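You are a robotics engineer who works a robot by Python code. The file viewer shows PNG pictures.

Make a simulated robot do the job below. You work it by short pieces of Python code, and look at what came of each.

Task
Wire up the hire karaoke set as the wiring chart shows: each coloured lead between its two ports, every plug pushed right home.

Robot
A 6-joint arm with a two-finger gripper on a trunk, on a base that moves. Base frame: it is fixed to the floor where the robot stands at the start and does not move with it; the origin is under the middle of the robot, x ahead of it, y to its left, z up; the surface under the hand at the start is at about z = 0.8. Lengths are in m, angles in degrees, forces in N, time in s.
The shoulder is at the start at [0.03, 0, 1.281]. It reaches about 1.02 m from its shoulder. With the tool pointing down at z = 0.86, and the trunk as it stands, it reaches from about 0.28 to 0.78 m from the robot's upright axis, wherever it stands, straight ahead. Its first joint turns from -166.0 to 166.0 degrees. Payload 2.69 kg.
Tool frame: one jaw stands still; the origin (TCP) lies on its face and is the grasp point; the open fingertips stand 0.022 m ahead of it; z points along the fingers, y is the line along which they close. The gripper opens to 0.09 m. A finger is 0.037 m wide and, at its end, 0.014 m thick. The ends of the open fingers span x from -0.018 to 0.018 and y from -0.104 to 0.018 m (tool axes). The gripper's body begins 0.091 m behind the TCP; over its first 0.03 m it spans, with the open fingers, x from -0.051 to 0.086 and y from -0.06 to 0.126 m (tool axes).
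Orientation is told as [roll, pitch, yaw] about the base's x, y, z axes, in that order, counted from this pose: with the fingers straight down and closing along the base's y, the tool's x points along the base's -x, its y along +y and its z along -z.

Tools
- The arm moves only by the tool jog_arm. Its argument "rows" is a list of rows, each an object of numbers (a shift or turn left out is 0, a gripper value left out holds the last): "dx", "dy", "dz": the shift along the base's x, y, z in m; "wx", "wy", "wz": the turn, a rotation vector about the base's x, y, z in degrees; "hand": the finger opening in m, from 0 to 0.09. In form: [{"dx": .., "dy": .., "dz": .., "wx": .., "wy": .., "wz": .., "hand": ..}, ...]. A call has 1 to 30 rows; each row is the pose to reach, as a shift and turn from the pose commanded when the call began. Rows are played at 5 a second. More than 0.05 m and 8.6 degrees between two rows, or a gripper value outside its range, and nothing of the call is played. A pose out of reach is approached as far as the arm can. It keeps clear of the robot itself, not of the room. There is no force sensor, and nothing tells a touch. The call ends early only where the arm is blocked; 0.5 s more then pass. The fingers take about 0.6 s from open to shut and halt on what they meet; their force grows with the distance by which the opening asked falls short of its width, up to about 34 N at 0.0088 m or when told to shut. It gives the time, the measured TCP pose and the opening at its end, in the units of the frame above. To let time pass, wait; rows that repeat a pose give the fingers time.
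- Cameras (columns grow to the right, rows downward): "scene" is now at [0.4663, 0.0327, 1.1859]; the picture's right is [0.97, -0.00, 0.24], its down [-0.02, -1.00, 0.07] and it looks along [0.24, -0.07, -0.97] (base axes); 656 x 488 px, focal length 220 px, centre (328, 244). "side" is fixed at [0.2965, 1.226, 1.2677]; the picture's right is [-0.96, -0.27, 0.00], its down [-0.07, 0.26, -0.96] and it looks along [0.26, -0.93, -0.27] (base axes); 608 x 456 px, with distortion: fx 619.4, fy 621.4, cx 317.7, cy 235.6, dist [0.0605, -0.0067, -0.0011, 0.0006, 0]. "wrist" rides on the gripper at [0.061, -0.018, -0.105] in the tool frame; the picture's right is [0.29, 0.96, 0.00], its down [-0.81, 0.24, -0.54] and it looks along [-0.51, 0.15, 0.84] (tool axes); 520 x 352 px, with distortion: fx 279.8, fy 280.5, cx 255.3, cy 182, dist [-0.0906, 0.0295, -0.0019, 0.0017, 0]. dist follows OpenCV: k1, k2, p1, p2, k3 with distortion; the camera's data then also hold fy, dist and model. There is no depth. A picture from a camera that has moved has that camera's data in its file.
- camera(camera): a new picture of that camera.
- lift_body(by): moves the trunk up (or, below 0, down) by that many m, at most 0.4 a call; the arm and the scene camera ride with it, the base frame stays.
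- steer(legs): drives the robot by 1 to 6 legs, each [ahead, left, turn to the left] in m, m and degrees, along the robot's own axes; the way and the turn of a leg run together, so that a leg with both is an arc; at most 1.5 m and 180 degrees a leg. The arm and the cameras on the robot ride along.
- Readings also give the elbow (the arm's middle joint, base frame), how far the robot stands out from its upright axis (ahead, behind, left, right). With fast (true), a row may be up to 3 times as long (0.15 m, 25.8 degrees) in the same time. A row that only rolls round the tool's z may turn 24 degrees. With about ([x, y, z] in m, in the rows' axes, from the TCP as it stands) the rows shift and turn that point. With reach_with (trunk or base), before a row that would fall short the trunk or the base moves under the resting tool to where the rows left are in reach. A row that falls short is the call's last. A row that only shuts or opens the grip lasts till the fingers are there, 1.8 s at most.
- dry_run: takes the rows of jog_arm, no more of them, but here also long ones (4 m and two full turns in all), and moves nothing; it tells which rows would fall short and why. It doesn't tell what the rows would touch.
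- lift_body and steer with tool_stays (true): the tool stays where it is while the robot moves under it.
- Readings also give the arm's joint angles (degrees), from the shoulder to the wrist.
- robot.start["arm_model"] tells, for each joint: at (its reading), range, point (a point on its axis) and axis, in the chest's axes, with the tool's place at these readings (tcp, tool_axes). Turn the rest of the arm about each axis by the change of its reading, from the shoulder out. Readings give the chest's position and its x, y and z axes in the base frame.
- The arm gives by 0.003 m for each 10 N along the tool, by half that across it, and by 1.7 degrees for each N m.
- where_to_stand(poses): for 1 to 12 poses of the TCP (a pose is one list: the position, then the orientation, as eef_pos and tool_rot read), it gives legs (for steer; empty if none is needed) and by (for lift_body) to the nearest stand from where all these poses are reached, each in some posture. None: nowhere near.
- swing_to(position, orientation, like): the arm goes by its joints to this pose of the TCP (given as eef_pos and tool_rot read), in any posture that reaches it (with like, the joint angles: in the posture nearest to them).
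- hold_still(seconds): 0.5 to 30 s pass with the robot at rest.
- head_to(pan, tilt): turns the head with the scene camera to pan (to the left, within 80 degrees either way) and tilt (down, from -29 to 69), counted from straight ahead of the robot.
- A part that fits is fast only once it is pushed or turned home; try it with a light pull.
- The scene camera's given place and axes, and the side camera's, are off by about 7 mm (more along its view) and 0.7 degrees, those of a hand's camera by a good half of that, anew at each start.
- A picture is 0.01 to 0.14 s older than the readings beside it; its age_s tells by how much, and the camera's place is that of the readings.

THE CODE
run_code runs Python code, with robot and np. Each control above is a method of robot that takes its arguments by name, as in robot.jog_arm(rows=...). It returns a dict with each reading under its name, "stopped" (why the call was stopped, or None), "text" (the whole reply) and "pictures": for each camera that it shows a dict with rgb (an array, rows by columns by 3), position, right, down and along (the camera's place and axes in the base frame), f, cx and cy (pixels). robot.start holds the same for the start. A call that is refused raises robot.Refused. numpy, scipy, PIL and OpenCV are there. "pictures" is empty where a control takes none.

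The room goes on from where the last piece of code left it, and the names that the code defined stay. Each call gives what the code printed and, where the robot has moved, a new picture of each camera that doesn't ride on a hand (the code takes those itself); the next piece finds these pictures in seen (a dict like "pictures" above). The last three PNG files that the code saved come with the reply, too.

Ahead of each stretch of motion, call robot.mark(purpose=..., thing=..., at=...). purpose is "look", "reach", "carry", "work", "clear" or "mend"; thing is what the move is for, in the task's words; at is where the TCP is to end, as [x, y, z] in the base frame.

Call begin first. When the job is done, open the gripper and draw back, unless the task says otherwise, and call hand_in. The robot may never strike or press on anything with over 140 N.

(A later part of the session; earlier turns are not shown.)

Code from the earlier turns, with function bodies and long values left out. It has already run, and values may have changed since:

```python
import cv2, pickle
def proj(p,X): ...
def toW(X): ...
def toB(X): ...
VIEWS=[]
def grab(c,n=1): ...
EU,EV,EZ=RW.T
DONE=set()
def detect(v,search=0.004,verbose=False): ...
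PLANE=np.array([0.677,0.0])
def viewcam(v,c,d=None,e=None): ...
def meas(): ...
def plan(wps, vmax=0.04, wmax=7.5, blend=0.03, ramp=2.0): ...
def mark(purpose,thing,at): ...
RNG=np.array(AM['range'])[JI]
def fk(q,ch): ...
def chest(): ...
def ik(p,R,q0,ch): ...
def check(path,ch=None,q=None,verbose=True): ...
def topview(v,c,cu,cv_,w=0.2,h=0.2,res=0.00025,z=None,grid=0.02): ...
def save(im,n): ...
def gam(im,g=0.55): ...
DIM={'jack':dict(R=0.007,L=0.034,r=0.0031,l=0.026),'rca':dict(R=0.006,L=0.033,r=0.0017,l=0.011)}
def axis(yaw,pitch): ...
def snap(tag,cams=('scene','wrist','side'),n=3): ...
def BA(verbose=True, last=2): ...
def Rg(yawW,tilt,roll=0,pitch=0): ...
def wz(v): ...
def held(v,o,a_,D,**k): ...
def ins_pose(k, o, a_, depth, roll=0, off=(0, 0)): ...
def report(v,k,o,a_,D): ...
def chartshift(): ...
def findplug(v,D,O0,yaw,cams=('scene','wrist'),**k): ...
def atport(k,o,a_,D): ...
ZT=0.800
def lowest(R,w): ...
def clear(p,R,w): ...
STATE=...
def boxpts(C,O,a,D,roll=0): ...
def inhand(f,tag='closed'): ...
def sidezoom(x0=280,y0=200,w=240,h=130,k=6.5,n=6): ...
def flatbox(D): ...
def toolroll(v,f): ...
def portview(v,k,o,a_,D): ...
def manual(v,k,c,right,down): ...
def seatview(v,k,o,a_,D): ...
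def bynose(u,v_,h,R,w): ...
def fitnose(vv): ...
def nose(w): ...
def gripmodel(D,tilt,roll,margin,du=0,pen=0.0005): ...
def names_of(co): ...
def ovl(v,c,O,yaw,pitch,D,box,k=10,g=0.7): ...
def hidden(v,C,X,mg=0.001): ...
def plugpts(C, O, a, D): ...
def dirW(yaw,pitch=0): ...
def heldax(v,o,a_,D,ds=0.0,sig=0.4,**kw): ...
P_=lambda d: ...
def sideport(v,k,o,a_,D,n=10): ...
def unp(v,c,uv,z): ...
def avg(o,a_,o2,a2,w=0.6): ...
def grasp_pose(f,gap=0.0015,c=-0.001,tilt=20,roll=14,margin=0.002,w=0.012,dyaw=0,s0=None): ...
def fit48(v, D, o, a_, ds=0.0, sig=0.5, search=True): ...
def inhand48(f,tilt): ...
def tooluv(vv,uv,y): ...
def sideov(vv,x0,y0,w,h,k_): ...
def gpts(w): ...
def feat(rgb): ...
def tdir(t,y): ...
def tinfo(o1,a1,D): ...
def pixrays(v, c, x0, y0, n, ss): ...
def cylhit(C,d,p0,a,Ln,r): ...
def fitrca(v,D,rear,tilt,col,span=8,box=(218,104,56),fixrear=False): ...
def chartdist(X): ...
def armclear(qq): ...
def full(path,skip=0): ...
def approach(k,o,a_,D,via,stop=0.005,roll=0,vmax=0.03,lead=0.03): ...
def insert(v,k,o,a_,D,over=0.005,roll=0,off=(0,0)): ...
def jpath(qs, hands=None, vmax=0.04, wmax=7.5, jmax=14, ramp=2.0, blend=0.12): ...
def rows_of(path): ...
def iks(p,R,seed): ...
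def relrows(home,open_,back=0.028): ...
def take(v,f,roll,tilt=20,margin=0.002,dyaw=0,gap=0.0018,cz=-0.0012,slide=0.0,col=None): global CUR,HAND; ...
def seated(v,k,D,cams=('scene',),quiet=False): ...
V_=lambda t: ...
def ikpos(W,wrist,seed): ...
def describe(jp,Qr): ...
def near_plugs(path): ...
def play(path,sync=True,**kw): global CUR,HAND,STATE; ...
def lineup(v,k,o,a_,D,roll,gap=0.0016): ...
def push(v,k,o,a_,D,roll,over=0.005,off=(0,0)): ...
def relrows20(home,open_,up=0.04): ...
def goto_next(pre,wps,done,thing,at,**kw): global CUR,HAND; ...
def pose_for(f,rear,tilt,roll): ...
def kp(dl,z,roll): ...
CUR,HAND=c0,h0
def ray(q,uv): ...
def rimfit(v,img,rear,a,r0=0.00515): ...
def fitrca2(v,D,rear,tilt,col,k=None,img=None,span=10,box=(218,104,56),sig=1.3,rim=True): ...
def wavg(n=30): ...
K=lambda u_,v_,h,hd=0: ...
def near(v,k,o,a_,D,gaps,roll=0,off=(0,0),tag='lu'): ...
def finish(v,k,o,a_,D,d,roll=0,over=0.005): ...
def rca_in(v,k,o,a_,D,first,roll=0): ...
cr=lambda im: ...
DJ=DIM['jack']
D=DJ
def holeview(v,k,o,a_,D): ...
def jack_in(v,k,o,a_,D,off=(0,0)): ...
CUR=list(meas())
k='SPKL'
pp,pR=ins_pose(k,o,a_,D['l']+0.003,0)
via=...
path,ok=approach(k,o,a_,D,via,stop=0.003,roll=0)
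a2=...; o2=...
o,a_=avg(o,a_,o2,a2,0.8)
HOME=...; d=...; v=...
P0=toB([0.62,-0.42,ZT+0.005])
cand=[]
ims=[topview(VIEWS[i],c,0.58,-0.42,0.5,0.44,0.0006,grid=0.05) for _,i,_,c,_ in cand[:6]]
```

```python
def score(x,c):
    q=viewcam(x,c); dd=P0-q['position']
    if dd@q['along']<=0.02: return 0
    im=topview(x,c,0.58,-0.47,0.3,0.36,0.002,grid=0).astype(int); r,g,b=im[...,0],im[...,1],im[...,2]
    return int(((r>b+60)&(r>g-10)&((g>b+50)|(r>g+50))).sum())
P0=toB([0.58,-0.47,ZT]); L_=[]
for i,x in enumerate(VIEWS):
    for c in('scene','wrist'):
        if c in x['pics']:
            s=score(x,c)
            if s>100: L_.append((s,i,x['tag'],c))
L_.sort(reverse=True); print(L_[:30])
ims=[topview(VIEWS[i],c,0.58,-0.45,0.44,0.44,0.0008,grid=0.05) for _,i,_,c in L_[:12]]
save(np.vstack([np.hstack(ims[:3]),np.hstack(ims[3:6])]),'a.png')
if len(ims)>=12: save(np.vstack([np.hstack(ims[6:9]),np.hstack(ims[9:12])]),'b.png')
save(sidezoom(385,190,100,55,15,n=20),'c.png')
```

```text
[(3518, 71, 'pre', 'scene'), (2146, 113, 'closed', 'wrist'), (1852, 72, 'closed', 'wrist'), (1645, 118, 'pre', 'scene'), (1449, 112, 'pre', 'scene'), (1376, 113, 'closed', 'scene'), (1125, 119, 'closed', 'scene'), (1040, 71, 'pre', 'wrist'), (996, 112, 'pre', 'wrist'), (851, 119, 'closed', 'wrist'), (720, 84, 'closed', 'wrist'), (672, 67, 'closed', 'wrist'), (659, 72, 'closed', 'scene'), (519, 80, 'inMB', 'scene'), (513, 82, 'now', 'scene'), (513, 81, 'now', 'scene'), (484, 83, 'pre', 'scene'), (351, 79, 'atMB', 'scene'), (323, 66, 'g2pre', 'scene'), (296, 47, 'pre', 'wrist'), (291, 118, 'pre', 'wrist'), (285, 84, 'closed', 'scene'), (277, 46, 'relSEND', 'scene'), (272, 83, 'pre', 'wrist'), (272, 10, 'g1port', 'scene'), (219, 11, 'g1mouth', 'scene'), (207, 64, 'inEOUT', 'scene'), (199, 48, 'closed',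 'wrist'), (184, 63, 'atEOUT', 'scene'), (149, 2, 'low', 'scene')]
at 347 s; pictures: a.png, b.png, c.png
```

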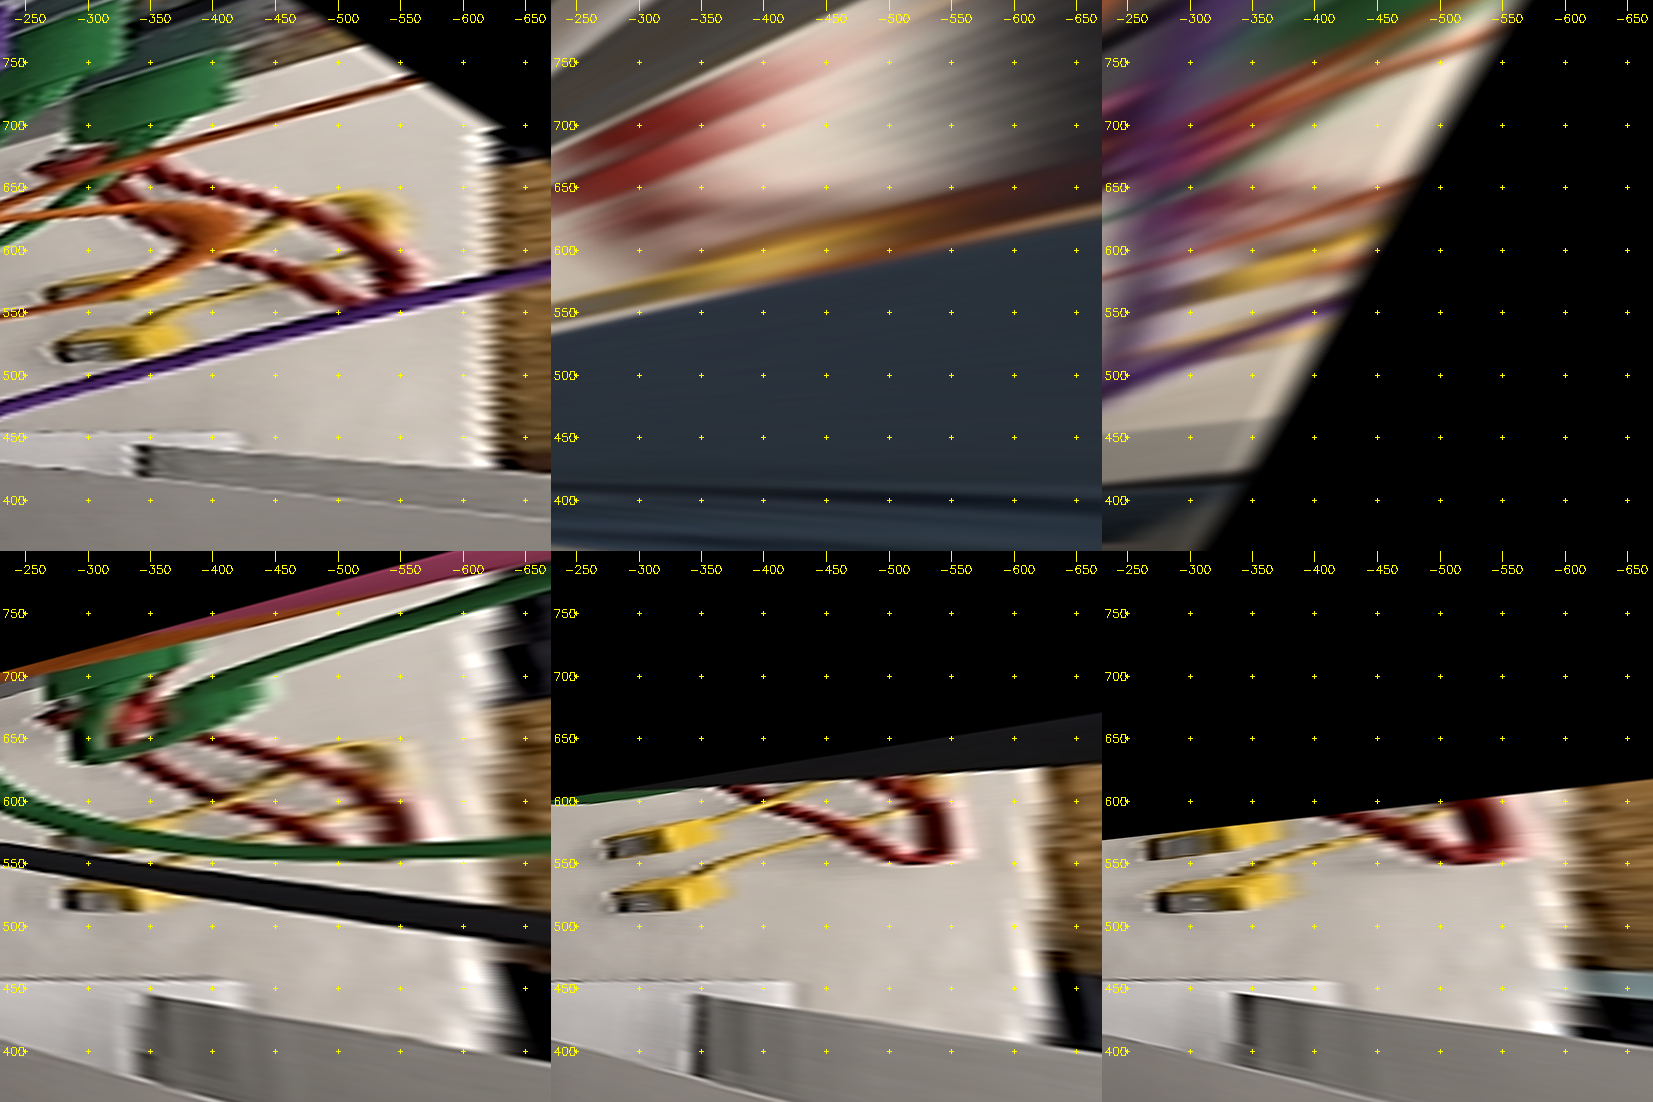

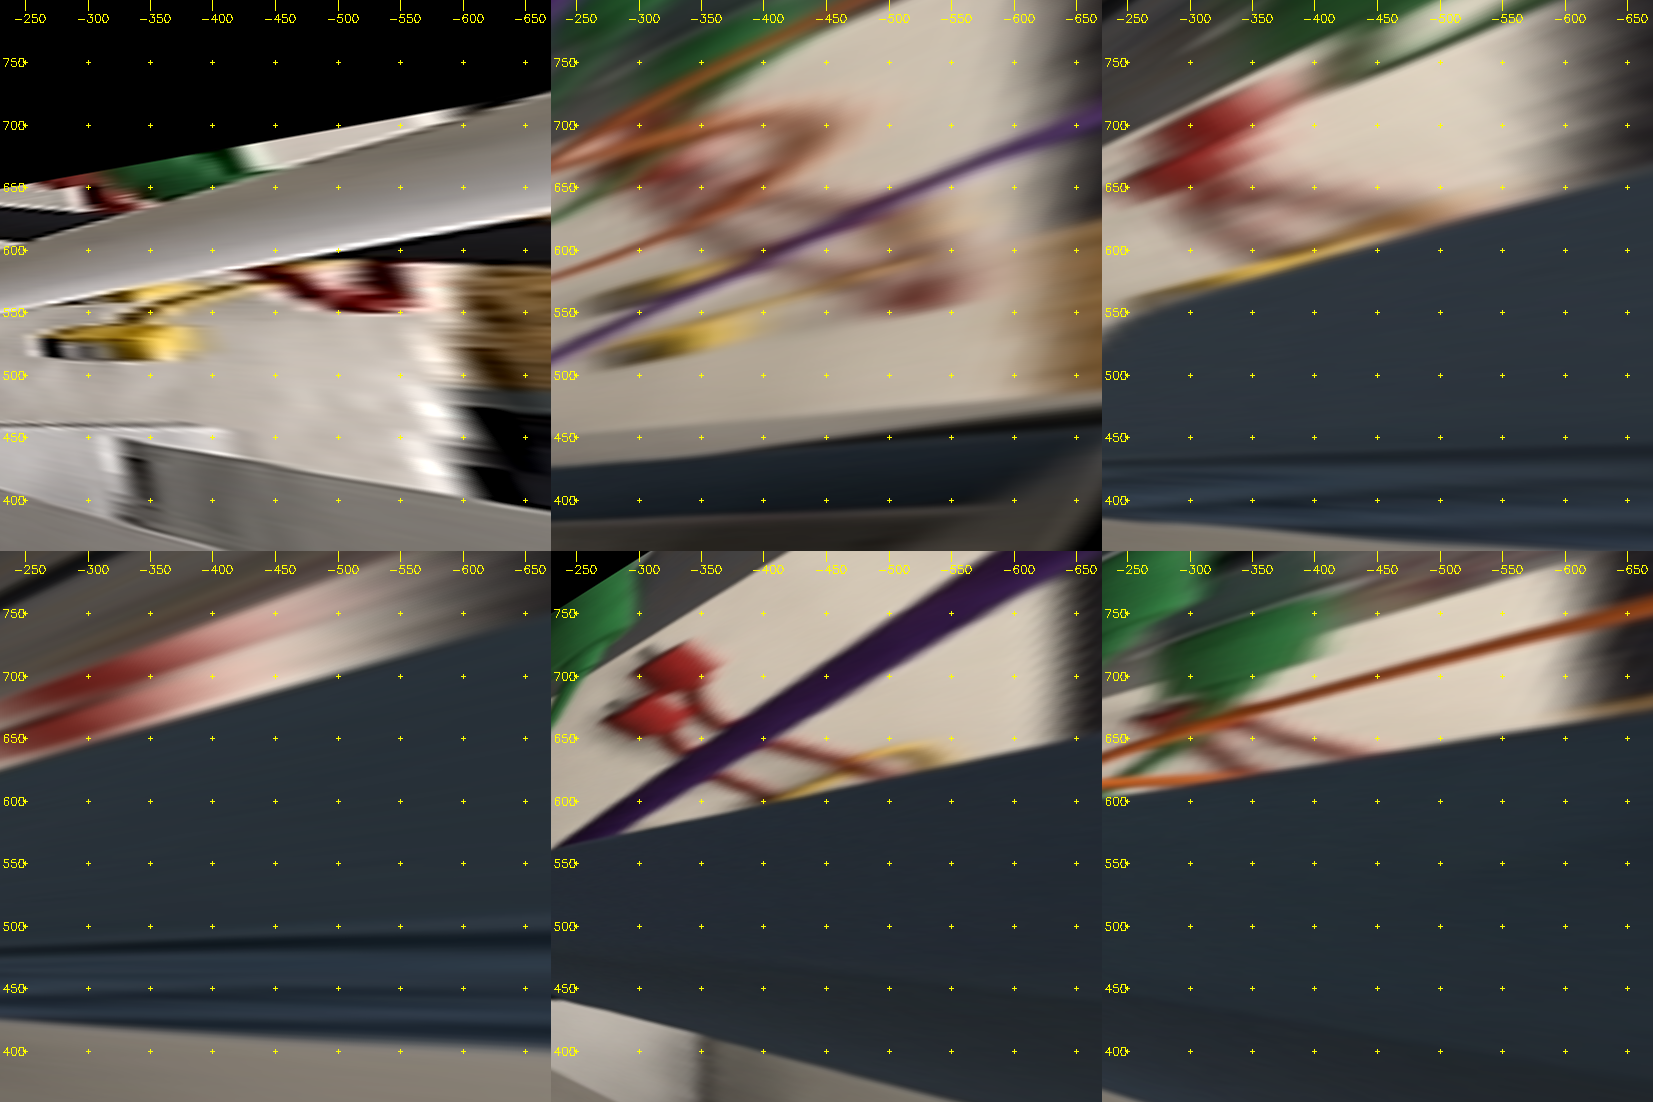

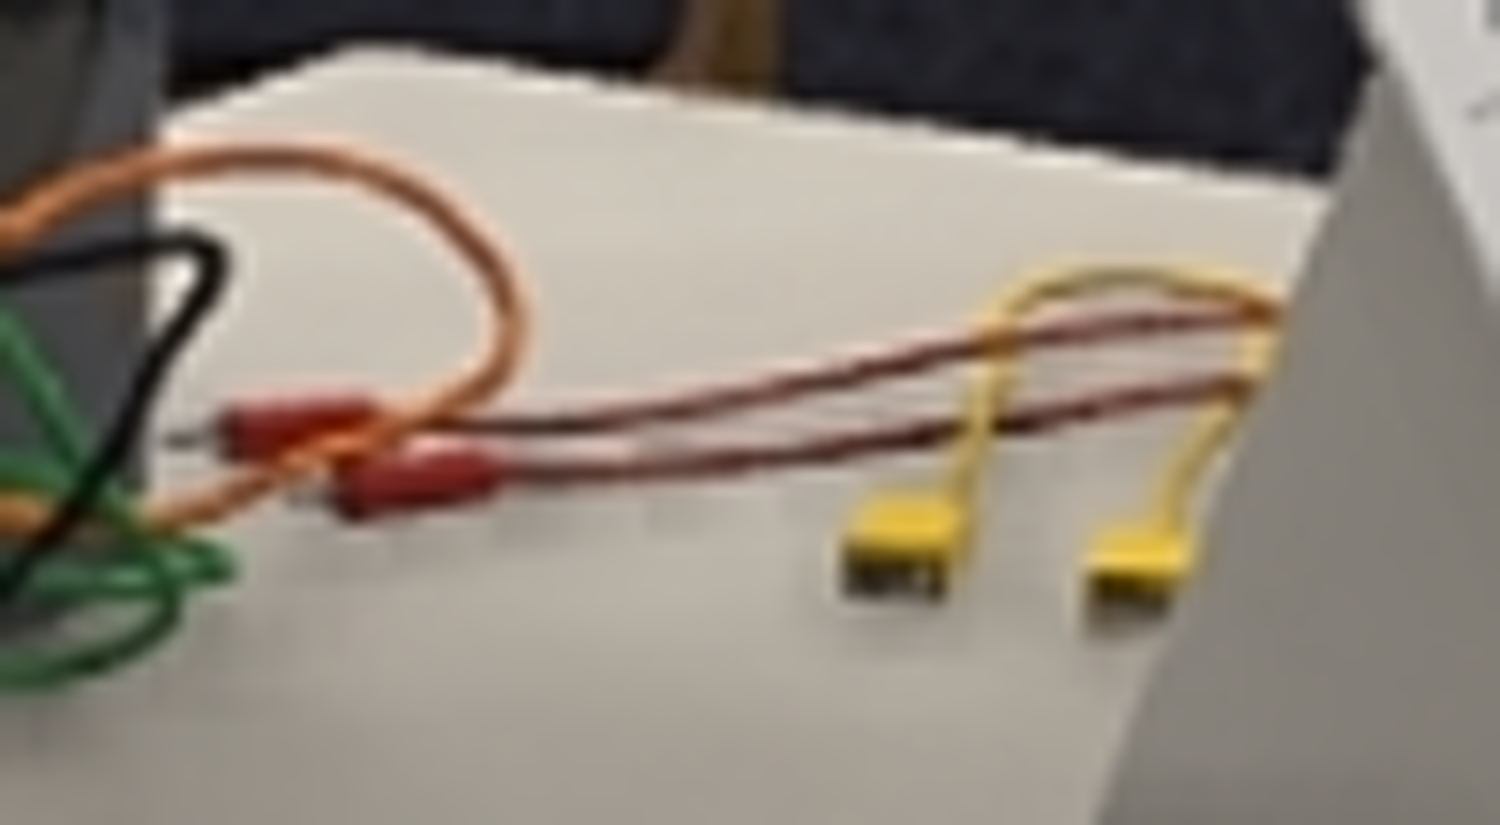

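```python
print(chest()); print(toW(chest()[0]) if isinstance(chest(),(tuple,list)) else '')
```

```text
(array([0.0751, 0.1878, 0.9824]), array([[ 1.    , -0.0014,  0.0013],
       [ 0.0014,  1.    ,  0.0001],
       [-0.0013, -0.0001,  1.    ]]))
[0.0007 0.2023 0.9824]
at 347 s; pictures: none, as the robot has not moved
```

```python
def chartdist(X):
    X=toW(np.atleast_2d(X)); e1=np.array([0.505,0.863]); d=X[:,[0,2]]-[0.26,0.802]; al=np.clip(d@e1,0,0.302); dd=np.linalg.norm(d-np.outer(al,e1),axis=1)
    return np.hypot(dd,np.maximum(np.maximum(X[:,1]+0.028,-0.415-X[:,1]),0))
def armclear2(qq,ch):
    p_,R_,axs,P_=fk(qq,ch); t=np.linspace(0,1,14)[:,None]; fore=P_[4]+t*(P_[2]-P_[4]); up=P_[2]+t*(P_[1]-P_[2]); hand=P_[4]+t*0.15*R_[:,2]
    return round(chartdist(np.r_[fore,hand]).min()*1e3-53),round(chartdist(up).min()*1e3-70)
DR=DIM['rca']; DY=dict(DIM['usb'],W=0.021,H=0.012)
mk=lambda D_,u_,v_,y:dict(D=D_,O=np.array([u_,v_,ZT+0.006]),yaw=y,pitch=0,roll=0)
oo=np.array([-0.001,-0.0067,0.033]); aa=tdir(55,-3); oy=np.array([-0.019,-0.0095,0.025]); ay=tdir(20,0)
poses={'red1':(grasp_pose(mk(DR,0.673,-0.289,62),tilt=56,roll=7.5,dyaw=-4),[0,30,110,-100,-60,20]),
 'red2':(grasp_pose(mk(DR,0.716,-0.314,50),tilt=56,roll=7.5,dyaw=-4),[0,30,110,-100,-60,20]),
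 'yel1':(grasp_pose(mk(DY,0.566,-0.306,105),tilt=20,roll=7),[0,30,110,40,50,-140]),
 'yel1n':(grasp_pose(mk(DY,0.566,-0.306,105),tilt=20,roll=7),[0,30,110,-140,-50,40]),
 'lift':((toB([0.54,-0.15,1.56]),Rg(20,80,0)),[0,10,60,0,20,0]),
 'repick':(grasp_pose(mk(DR,0.40,0.12,-95),tilt=56,roll=7.5,dyaw=-4),[30,30,110,130,-70,0]),
 'repickY':(grasp_pose(mk(DY,0.40,0.12,-95),tilt=20,roll=7),[30,30,110,-40,40,130]),
 'MUSR':(ins_pose('MUSR',oo,aa,0),[0,30,110,60,-30,-40]),'OUTR':(ins_pose('OUTR',oo,aa,0),[0,30,110,60,-30,-40]),
 'PVID':(ins_pose('PVID',oy,ay,0,8),[0,30,110,-10,40,20]),'SVID':(ins_pose('SVID',oy,ay,0,8),[0,30,110,-10,40,20])}
c0,cR=chest()
for bv,dz in((0.05,0),(0.0,0),(-0.08,0),(-0.15,0),(0.0,0.12),(-0.08,0.12)):
    ch=(c0+EV*(bv-0.2)+EZ*dz,cR); print('base v',bv,'trunk',dz)
    for n,((p,R),seed) in poses.items():
        q,e=ik(p,R,seed,ch); q=(q+180)%360-180; print('   %-8s'%n,q.round(),'FAIL' if e>1e-3 or (q<RNG[:,0]).any() or (q>RNG[:,1]).any() else '',armclear2(q,ch),clear(p,R,0.03)[1])
```

```text
base v 0.05 trunk 0
   red1     [  67.   77.   31. -128.  -95.   74.]  (-50, 7) 43
   red2     [  67.   77.   30. -124.  -85.   81.]  (-46, 4) 71
   yel1     [  60.   64.   45.    6.   92. -143.]  (-13, 40) 22
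   yel1n    [  60.   64.   45. -174.  -92.   37.] FAIL (-13, 40) 22
   lift     [ 66.  11.  48.  68.  74. -54.]  (383, 238) 370
   repick   [-14.  39. 115. 138. -75. -12.]  (214, 238) 147
   repickY  [ -3.  20. 129. -34.  40. 148.]  (163, 238) 148
   MUSR     [  0.  31. 120.  32. -28. -19.]  (185, 237) 203
   OUTR     [  7.  18. 120.  39. -15. -32.]  (157, 238) 149
   PVID     [ 1. 28. 88.  1. 43. 21.]  (251, 238) 240
   SVID     [-2. 27. 75. -1. 57. 25.]  (294, 238) 279
base v 0.0 trunk 0
   red1     [  65.   67.   51. -127.  -86.   67.]  (-49, 38) 43
   red2     [  64.   68.   51. -122.  -77.   73.]  (-46, 35) 71
   yel1     [  57.   57.   58.    7.   85. -141.]  (10, 70) 22
   yel1n    [  57.   57.   58. -173.  -85.   39.] FAIL (10, 70) 22
   lift     [ 61.   5.  56.  65.  69. -53.]  (407, 227) 370
   repick   [-18.  41. 109. 143. -79. -12.]  (214, 224) 147
   repickY  [ -9.  23. 125. -30.  43. 151.]  (163, 227) 148
   MUSR     [ -5.  33. 116.  43. -28. -26.]  (176, 223) 203
   OUTR     [  1.  19. 117.  56. -17. -45.]  (154, 227) 149
   PVID     [-3. 31. 83. -2. 45. 27.]  (236, 226) 240
   SVID     [-6. 30. 70. -3. 59. 30.]  (274, 227) 279
base v -0.08 trunk 0
   red1     [  60.   59.   70. -123.  -77.   61.]  (-35, 68) 43
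   red2     [  59.   59.   69. -117.  -69.   66.]  (-35, 65) 71
   yel1     [  52.   50.   72.    9.   77. -137.]  (31, 106) 22
   yel1n    [  52.   50.   72. -171.  -77.   43.] FAIL (31, 106) 22
   lift     [ 51.  -2.  64.  58.  61. -50.]  (430, 224) 370
   repick   [-25.  46.  98. 148. -86. -13.]  (214, 203) 147
   repickY  [-17.  27. 117. -26.  48. 155.]  (163, 224) 148
   MUSR     [-13.  37. 108.  61. -29. -38.]  (159, 204) 203
   OUTR     [ -8.  23. 111.  75. -22. -59.]  (146, 224) 149
   PVID     [-10.  36.  74.  -5.  49.  35.]  (207, 198) 240
   SVID     [-12.  38.  57.  -5.  64.  36.]  (233, 199) 279
base v -0.15 trunk 0
   red1     [  55.   54.   81. -119.  -71.   58.]  (-24, 90) 43
   red2     [  54.   54.   80. -112.  -63.   62.]  (-23, 88) 71
   yel1     [  46.   46.   80.   12.   72. -134.]  (42, 126) 22
   yel1n    [  46.   46.   80. -168.  -72.   46.] FAIL (42, 126) 22
   lift     [ 39.  -6.  68.  49.  53. -43.]  (440, 224) 370
   repick   [-29.  51.  86. 151. -93. -14.]  (205, 184) 147
   repickY  [-23.  32. 108. -22.  54. 157.]  (163, 224) 148
   MUSR     [-19.  41.  99.  75. -31. -49.]  (142, 188) 203
   OUTR     [-14.  27. 103.  88. -26. -68.]  (137, 224) 149
   PVID     [-15.  43.  62.  -7.  54.  40.]  (175, 168) 240
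   SVID     [-17.  47.  40.  -7.  72.  41.]  (180, 155) 279
base v 0.0 trunk 0.12
   red1     [  65.   80.   45. -126.  -83.   62.]  (-46, 47) 43
   red2     [  64.   80.   44. -121.  -75.   68.]  (-46, 44) 71
   yel1     [  57.   67.   58.    8.   75. -142.]  (44, 109) 22
   yel1n    [  57.   67.   58. -172.  -75.   38.] FAIL (44, 109) 22
   lift     [ 61.  -3.  85.  74.  62. -75.]  (462, 287) 370
   repick   [-18.  56. 105. 141. -70.  -5.]  (214, 256) 147
   repickY  [ -9.  39. 125. -44.  30. 168.]  (163, 273) 148
   MUSR     [ -5.  48. 114.  31. -39. -11.]  (189, 241) 203
   OUTR     [  1.  33. 120.  30. -30. -16.]  (160, 276) 149
   PVID     [-3. 38. 90. -3. 30. 28.]  (270, 266) 240
   SVID     [-6. 34. 82. -3. 43. 31.]  (326, 280) 279
base v -0.08 trunk 0.12
   red1     [  60.   71.   65. -122.  -73.   55.]  (-14, 86) 43
   red2     [  59.   71.   65. -114.  -66.   59.]  (-12, 83) 71
   yel1     [  52.   60.   72.   10.   67. -139.]  (63, 144) 22
   yel1n    [  52.   60.   72. -170.  -67.   41.] FAIL (63, 144) 22
   lift     [ 51. -10.  92.  70.  52. -71.]  (462, 285) 370
   repick   [-25.  60.  94. 147. -78.  -8.]  (214, 230) 147
   repickY  [-17.  41. 117. -34.  36. 165.]  (163, 260) 148
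   MUSR     [-13.  51. 106.  46. -37. -20.]  (176, 223) 203
   OUTR     [ -8.  35. 114.  47. -29. -27.]  (156, 265) 149
   PVID     [-10.  43.  81.  -6.  35.  37.]  (250, 242) 240
   SVID     [-12.  40.  71.  -6.  48.  38.]  (299, 255) 279
at 347 s; pictures: none, as the robot has not moved
```

```python
for n in('red1','red2','yel1'):
    (p,R),seed=poses[n]; print(n)
    for bv in(-0.1,-0.2,-0.3,-0.4,-0.5,-0.6):
        row=[]
        for dz in(0,0.1,0.2,0.3):
            ch=(c0+EV*(bv-0.2)+EZ*dz,cR); q,e=ik(p,R,[40,50,80,seed[3],seed[4],seed[5]],ch); row.append((armclear2(q,ch)[0] if e<1e-3 else None,q[[2,3,4]].round().astype(int).tolist()))
        print('  ',bv,row)
vv=VIEWS[83]; save(np.hstack([topview(vv,'scene',0.45,-0.3,0.4,0.3,0.0005,z=ZT+0.002),topview(VIEWS[83],'wrist',0.62,-0.36,0.4,0.3,0.0005)]),'a.png')
save(cv2.resize(grab('side',10)['rgb'][120:330,420:608],None,fx=5,fy=5,interpolation=cv2.INTER_CUBIC),'b.png')
for i in(0,1): print(VIEWS[i]['tag'])
save(np.hstack([VIEWS[0]['pics']['scene']['rgb'],VIEWS[2]['pics']['scene']['rgb']]),'c.png')
```

```text
red1
   -0.1 [(-32, [73, -122, -75]), (-12, [70, -120, -72]), (0, [62, -119, -70]), (-2, [47, -119, -70])]
   -0.2 [(-16, [87, -115, -67]), (10, [84, -112, -64]), (25, [77, -110, -62]), (30, [66, -109, -62])]
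   -0.3 [(3, [97, -107, -60]), (29, [94, -102, -58]), (45, [87, -99, -57]), (52, [77, -97, -56])]
   -0.4 [(22, [103, -98, -54]), (45, [100, -91, -53]), (61, [93, -87, -53]), (68, [83, -85, -53])]
   -0.5 [(39, [105, -89, -48]), (57, [102, -81, -49]), (70, [95, -76, -50]), (76, [85, -73, -51])]
   -0.6 [(55, [103, -80, -42]), (67, [100, -71, -44]), (76, [93, -66, -47]), (80, [83, -63, -48])]
red2
   -0.1 [(-30, [73, -116, -67]), (-10, [69, -113, -65]), (1, [61, -111, -63]), (-1, [46, -112, -63])]
   -0.2 [(-15, [87, -108, -59]), (11, [84, -104, -57]), (26, [77, -100, -56]), (31, [65, -100, -56])]
   -0.3 [(3, [96, -99, -53]), (30, [93, -92, -52]), (46, [87, -88, -52]), (53, [76, -86, -52])]
   -0.4 [(23, [102, -88, -47]), (45, [99, -80, -48]), (61, [93, -75, -49]), (69, [82, -73, -50])]
   -0.5 [(39, [104, -78, -41]), (57, [101, -69, -44]), (71, [94, -63, -46]), (77, [84, -61, -48])]
   -0.6 [(54, [102, -68, -36]), (67, [99, -58, -40]), (76, [93, -53, -43]), (81, [82, -51, -45])]
yel1
   -0.1 [(34, [75, 10, 76]), (62, [75, 11, 67]), (81, [71, 11, 61]), (89, [63, 12, 57])]
   -0.2 [(46, [85, 13, 69]), (74, [86, 14, 60]), (92, [82, 15, 53]), (102, [75, 16, 49])]
   -0.3 [(52, [92, 16, 64]), (80, [92, 18, 55]), (99, [89, 20, 48]), (108, [82, 22, 43])]
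   -0.4 [(54, [94, 20, 61]), (82, [95, 22, 52]), (101, [92, 25, 44]), (111, [84, 27, 40])]
   -0.5 [(54, [93, 22, 59]), (81, [94, 25, 50]), (100, [90, 29, 43]), (110, [83, 31, 39])]
   -0.6 [(54, [88, 24, 58]), (78, [89, 27, 50]), (96, [85, 30, 43]), (105, [78, 33, 39])]
start
head
at 347 s; pictures: a.png, b.png, c.png
```

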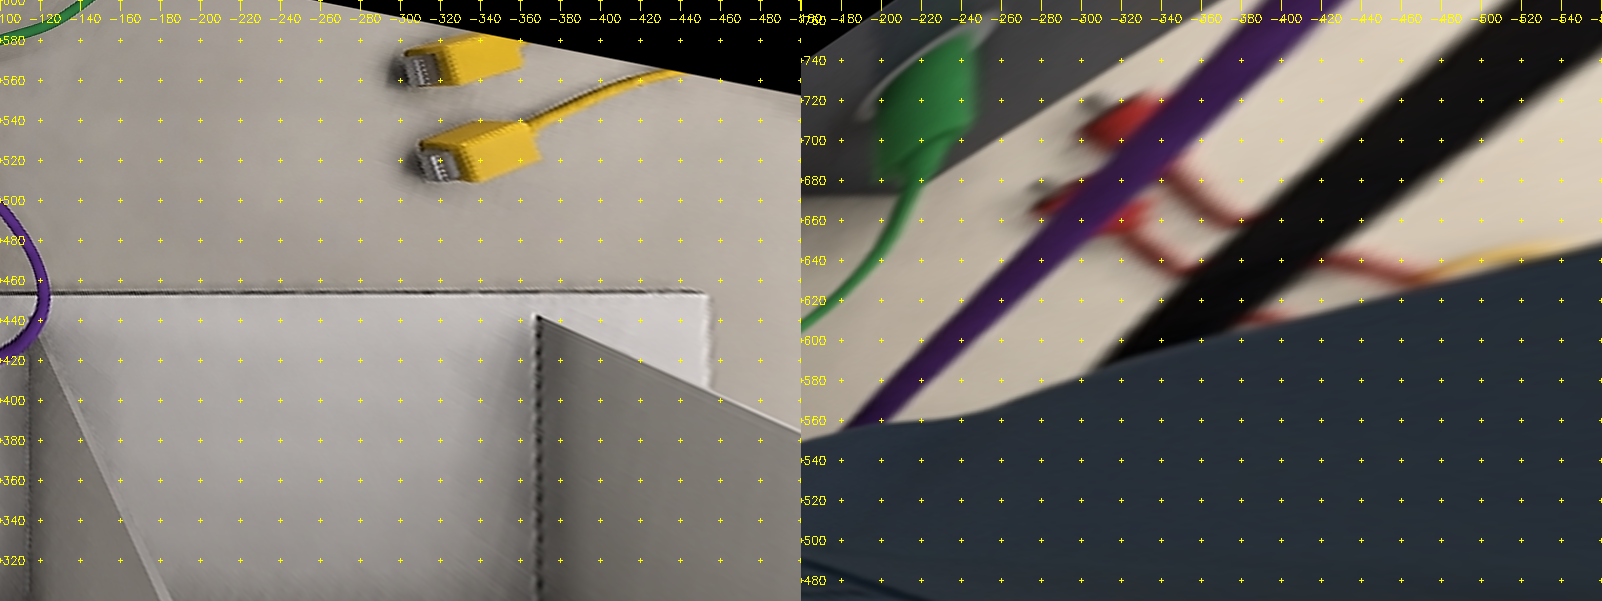

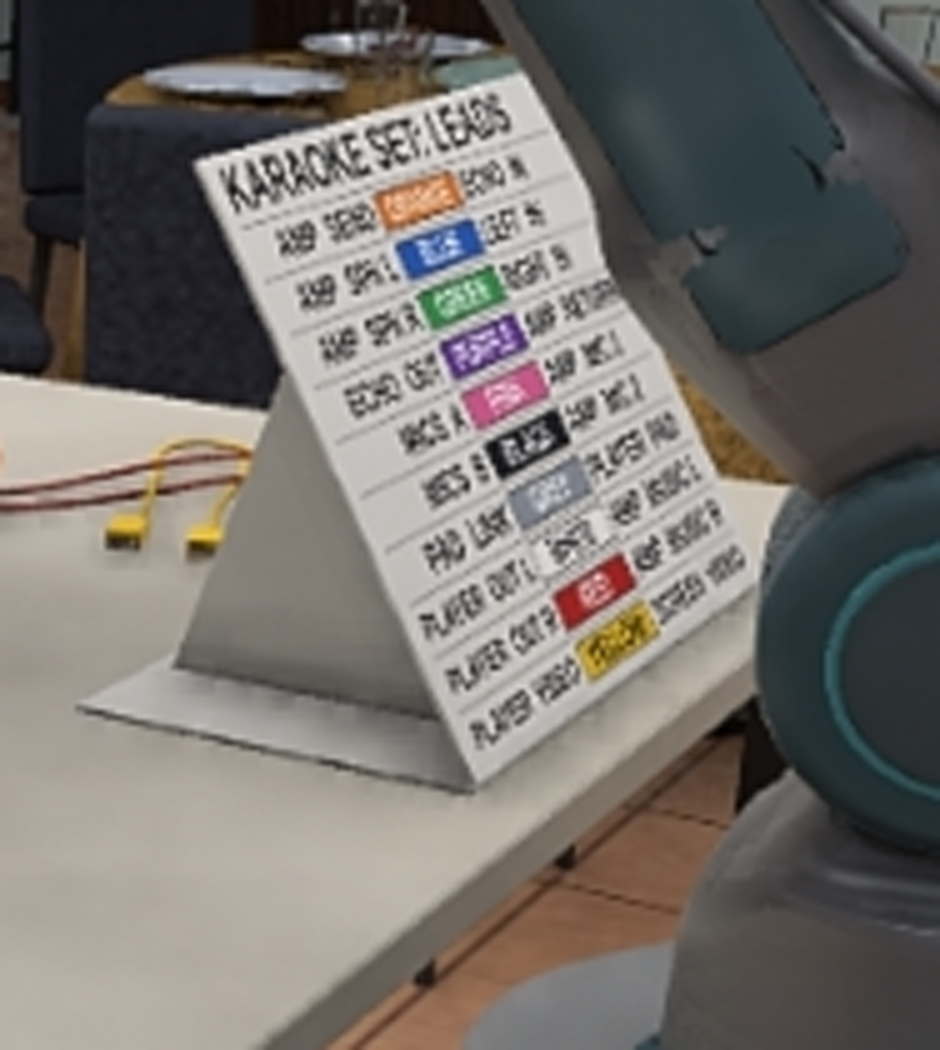

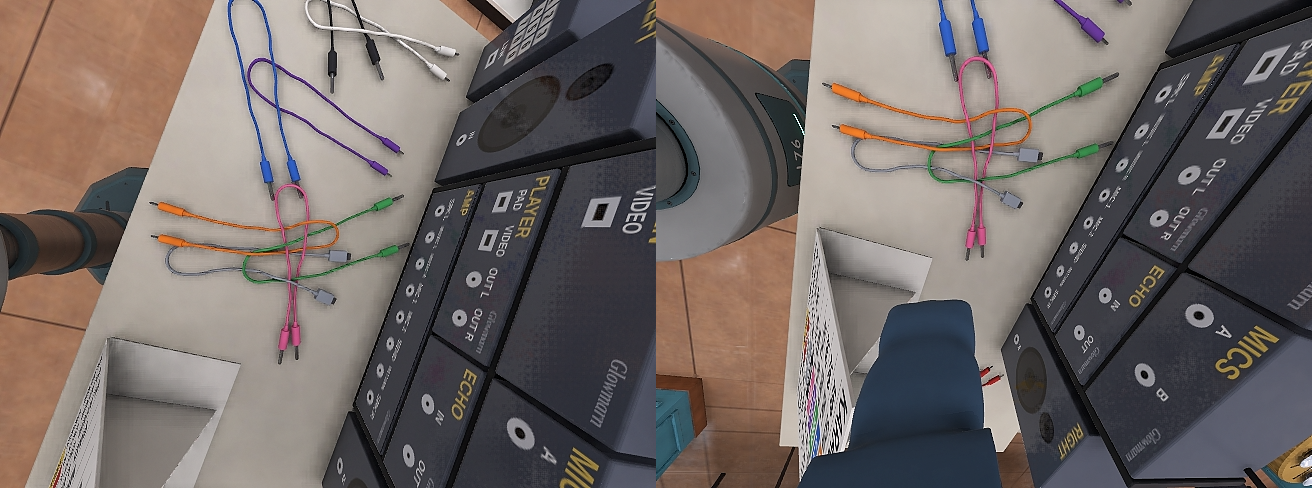

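```python
def chartdist(X):
    X=toW(np.atleast_2d(X)); e1=np.array([0.505,0.863]); d=X[:,[0,2]]-[0.26,0.802]; al=np.clip(d@e1,0,0.302); dd=np.linalg.norm(d-np.outer(al,e1),axis=1)
    return np.hypot(dd,np.maximum(np.maximum(X[:,1]+0.028,-0.457-X[:,1]),0))
def clear(p,R,w):
    X=toW(gpts(w)@R.T+p); m=(X[:,2]<1.105); pu=PLANE[0]+PLANE[1]*(X[:,1]-0.17)
    cab=np.max([pu-X[:,0],-0.228-X[:,1],X[:,2]-1.105],0)
    dn=-(X[:,0]-0.26)*0.863+(X[:,2]-0.802)*0.505; al=(X[:,0]-0.26)*0.505+(X[:,2]-0.802)*0.863
    face=np.max([abs(dn)-0.003,-al,al-0.302,X[:,1]+0.028,-0.457-X[:,1]],0)
    fins=np.max([dn,(X[:,0]-0.447)*0.895+(X[:,2]-0.80)*0.445,X[:,1]+0.105,-0.375-X[:,1]],0)
    return round(cab.min()*1e3),round(min(face.min(),fins.min())*1e3)
def armclear(qq):
    p_,R_,axs,P_=fk(qq,chest()); wr=P_[4]; el=P_[2]
    seg=wr+np.linspace(0,1,14)[:,None]*(el-wr); hand=wr+np.linspace(0,0.15,8)[:,None]*R_[:,2]
    cab=lambda X:np.linalg.norm(np.maximum(np.c_[0.676-toW(X)[:,0],toW(X)[:,2]-1.10,-0.228-toW(X)[:,1]],0),axis=1)
    return round(chartdist(np.r_[seg,hand]).min()*1e3-53),round(cab(seg).min()*1e3-53)
for n in('red1','red2','yel1'):
    (p,R),seed=poses[n]
    for bv in(-0.05,-0.3,-0.38,-0.45):
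        print(n,bv,[armclear2(ik(p,R,[40,50,80,seed[3],seed[4],seed[5]],(c0+EV*(bv-0.2)+EZ*dz,cR))[0],(c0+EV*(bv-0.2)+EZ*dz,cR))[0] for dz in(0.1,0.2,0.25)],clear(p,R,0.03))
pre=relrows(HOME,0.019)
c_,h_=list(CUR),HAND; CUR=[pre[-1][0],pre[-1][1]]; HAND=pre[-1][2]
rest=plan([(toB([0.575,0.325,0.895]),Rg(4,50,0)),(toB([0.545,0.29,0.965]),Rg(8,52,0),0.026),(toB([0.55,0.26,1.02]),Rg(10,62,0))],vmax=0.037,blend=0.018,ramp=1.5); CUR,HAND=c_,h_
ok=full(pre+rest,3); near_plugs(pre[:3]); near_plugs(rest); print(check(pre+rest,verbose=False)[1][-1])
```

```text
red1 -0.05 [-24, -17, -19] (53, 76)
red1 -0.3 [19, 35, 39] (53, 76)
red1 -0.38 [26, 43, 49] (53, 76)
red1 -0.45 [31, 49, 53] (53, 76)
red2 -0.05 [-23, -15, -17] (74, 104)
red2 -0.3 [21, 36, 41] (74, 104)
red2 -0.38 [27, 45, 50] (74, 104)
red2 -0.45 [32, 50, 55] (74, 104)
yel1 -0.05 [54, 71, 76] (78, 57)
yel1 -0.3 [80, 99, 104] (78, 57)
yel1 -0.38 [82, 101, 106] (78, 57)
yel1 -0.45 [82, 101, 107] (78, 57)
OK rows 12 err 0.0000 min [  6.   0. 120. -19. -22. -20.] max [ 20.  28. 139.  28. -16.  14.] step [ 4.  6.  6. 14.  4. 10.]
  clear of panel, chart (mm) [  8 199] at rows [0 8] of 9
  arm clear of chart, cabinets [212 155] at [12  0]
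  plugs {'PPAD': 27, 'SPKL': -3, 'MUSL': 10}
  plugs {'PPAD': 33, 'SPKL': 11, 'MUSL': 26}
[ 19.7271   0.4778 138.6078 -19.3475 -21.9068  14.2451]
at 347 s; pictures: none, as the robot has not moved
```

```python
mark("clear","blue plug in AMP SPK L",rest[-1][0]); play(pre[:3],sync=False); play(pre[3:]+rest)
v=snap('out',n=6); detect(v,0.003); BA(False)
gs=[seated(v,'SPKL',DJ),seated(v,'LIN',DJ),seated(v,'MUSL',DR),seated(v,'OUTL',DR)]
save(np.hstack([g['im'][:, :560] for g in gs[:3]]),'a.png'); save(gam(cv2.resize(v['pics']['scene']['rgb'],None,fx=2,fy=2,interpolation=cv2.INTER_CUBIC),0.8),'b.png')
```

```text
t 349.2 W [0.6464 0.346  0.8658] err mm [ 1.9  0.4 -0.2] deg [ 0.3 -0.2 -0.2] width 0.0186 j [6.6, 27.8, 0.0, 120.8, 24.3, -18.6, -16.0]
t 351.5 W [0.5513 0.2609 1.0187] err mm [ 1.3  0.9 -1.3] deg [0.4 0.1 0.2] width 0.0262 j [19.7, 0.1, 0.0, 139.0, -19.8, -22.3, 14.9]
SPKL gap mm 0.7 +- 0.6 off [0. 0.] yaw 0.7 pitch -2.7 R 7.36
LIN gap mm -0.0 +- 0.8 off [0. 0.] yaw -2.2 pitch -2.3 R 7.53
MUSL gap mm 0.9 +- 0.6 off [-0.  0.] yaw 0.2 pitch -3.8 R 5.82
OUTL gap mm 0.6 +- 0.5 off [-0.  0.] yaw -1.4 pitch -2.7 R 5.86
at 351 s; pictures: scene, side, a.png, b.png
```

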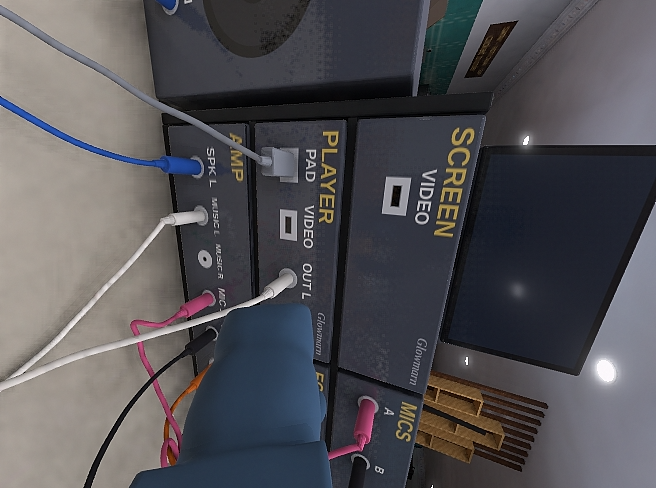

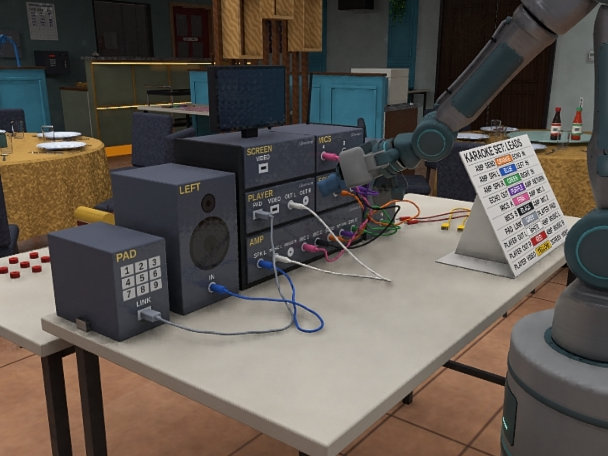

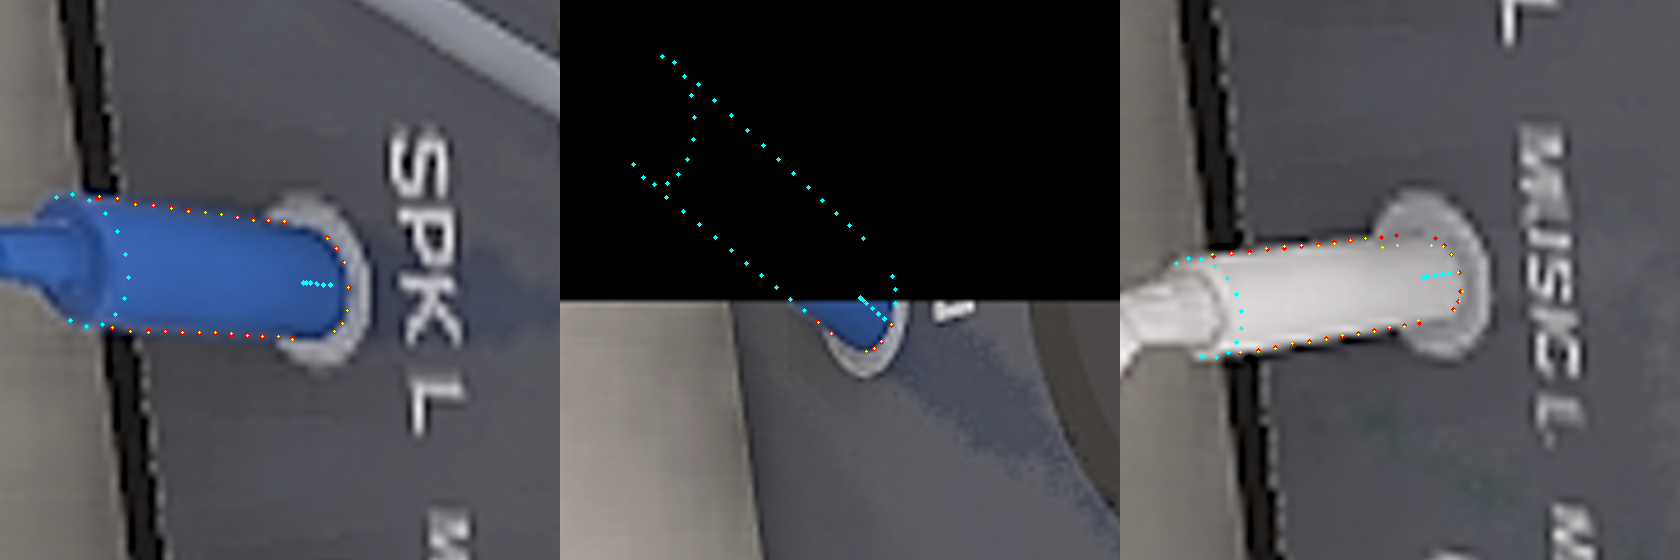

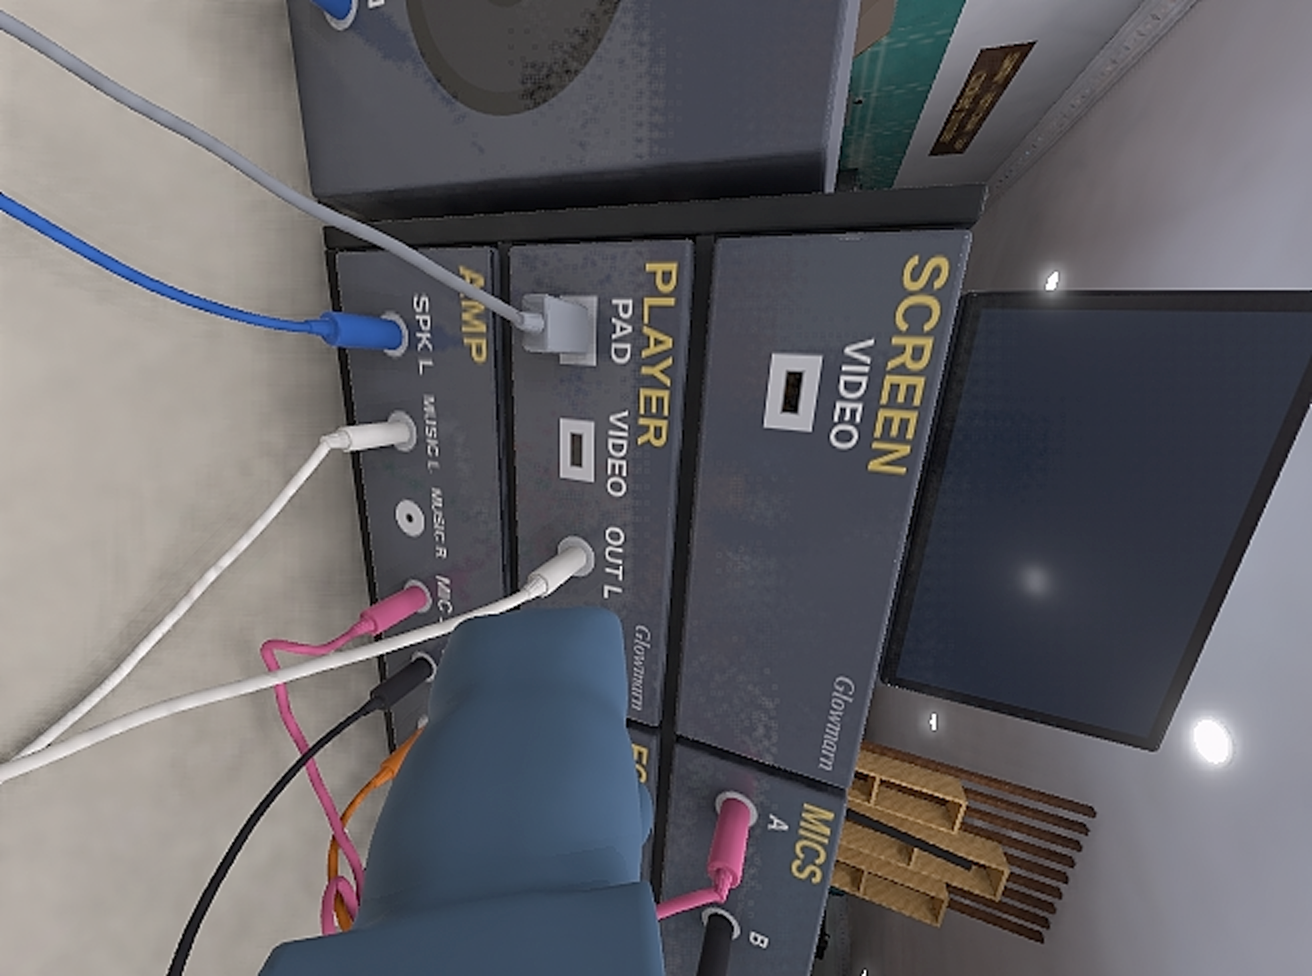

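```python
mark("reach","first red plug",poses['red1'][0][0])
STATE=robot.lift_body(by=0.2); print(STATE['stopped'],toW(meas()[0]))
dxy=-0.58*EV
STATE=robot.steer(legs=[[float(dxy[0]),float(dxy[1]),0.0]]); CUR=list(meas()); print(STATE['text'][:900]); print(toW(CUR[0]))
v=snap('right',n=5); save(topview(v,'scene',0.58,-0.38,0.5,0.44,0.0005,grid=0.05),'a.png'); save(v['pics']['wrist']['rgb'],'b.png'); chartshift()
```

```text
None [0.5492 0.2614 1.2182]
clock: 357.8
eef_pos: [0.3926, -0.4864, 1.2184]
tool_rot: [0.6, -62.1, -11.9]
width: 0.0262
joint angles: [19.6, 0.0, 0.0, 138.9, -19.6, -22.0, 14.7]
elbow: [-0.076, -0.3534, 1.589]
trunk travel left (down, up): [-0.251, 0.289]
robot x, y, heading: [-0.1446, -0.3441, 0.2]
stands out: [0.563, 0.27, 0.27, 0.27]
chest position: [-0.1422, -0.3403, 1.1814]
chest axes: [[1.0, 0.0017, -0.0019], [-0.0017, 1.0, -0.0001], [0.0019, 0.0001, 1.0]]
head pan, tilt: [-8.0, 23.9]
[ 0.5441 -0.3077  1.2184]
chart shift px [-0.01 -0.  ]
at 358 s; pictures: scene, side, a.png, b.png
```

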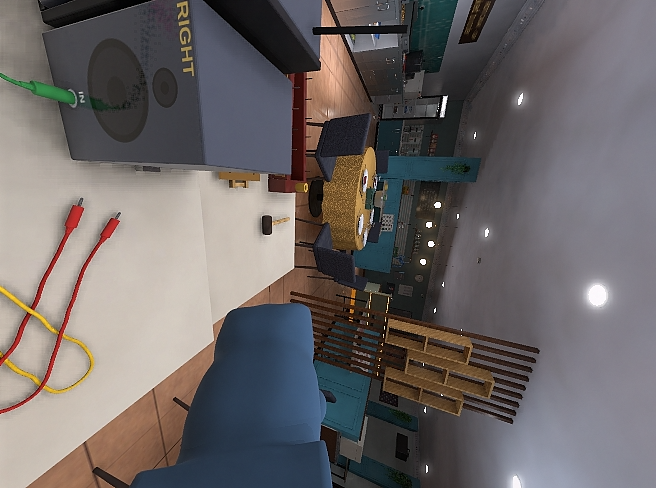

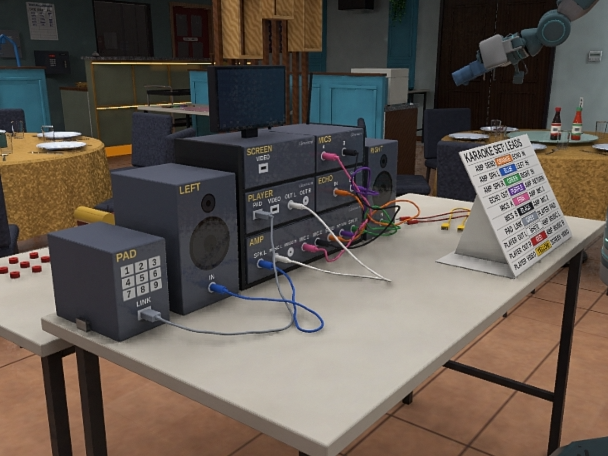

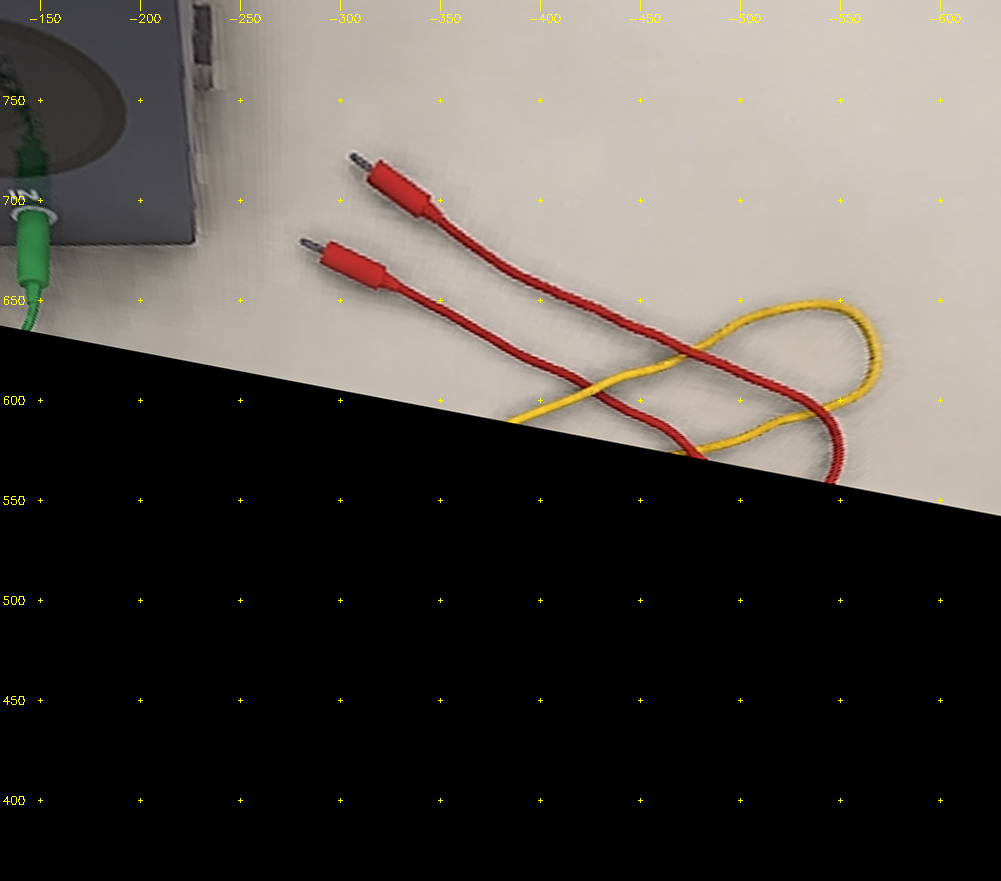

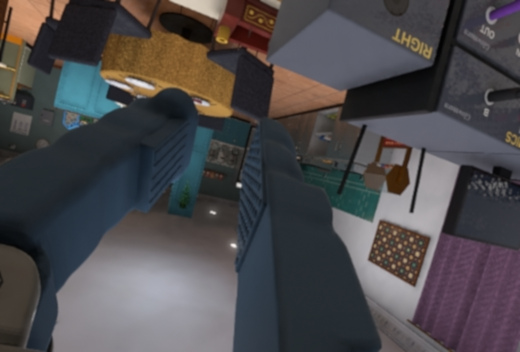

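```python
D=DR
f=findplug(v,D,[0.716,-0.316],54,cams=('scene',),lat=0.004,ax=0.004,dyaw=8); save(f['im'],'a.png')
KW=dict(tilt=56,roll=7.5,margin=0.0010,dyaw=-3)
gp,gR=grasp_pose(f,w=0.026,**KW); pg=gp+EZ*0.026
path=plan([(toB([0.635,-0.355,1.08]),Rg(38,56,4)),(pg+EZ*0.06-axis(50,0)*0.012,gR),(pg,gR)],vmax=0.037,blend=0.025); ok=full(path+[(gp,gR,0.02)])
if ok:
    mark("reach","first red plug",gp); play(path+[path[-1]]); v=snap('pre'); detect(v,0.003); BA(False)
    f=findplug(v,D,f['O'],f['yaw'],lat=0.006,ax=0.006,dyaw=8); save(np.hstack([f['im'],wz(v)]),'a.png'); chartshift()
```

```text
plug [ 715.37 -316.52  805.77   54.39    0.06    0.  ] sd [0.2  0.16 0.3  0.5  0.68 0.01] n [46] inl 46 / 46
OK rows 14 err 0.0000 min [ 20.   0.  86. -91. -52.  15.] max [ 37.  70. 139. -20. -22.  44.] step [ 4.  7.  6. 15.  5.  9.]
  clear of panel, chart (mm) [78 57] at rows [2 7] of 14
  arm clear of chart, cabinets [ 50 236] at [14 13]
t 361.1 W [ 0.6973 -0.3366  0.8562] err mm [1.8 0.6 1. ] deg [-0.   0.1  0.1] width 0.0262 j [36.0, 65.7, 0.0, 89.1, -89.0, -51.8, 39.6]
plug [ 716.24 -316.18  805.98   54.25    0.      0.  ] sd [0.08 0.07 0.07 0.14 0.17 0.01] n [33, 43] inl 73 / 76
chart shift px [-0.01 -0.  ]
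at 361 s; pictures: scene, side, a.png
```

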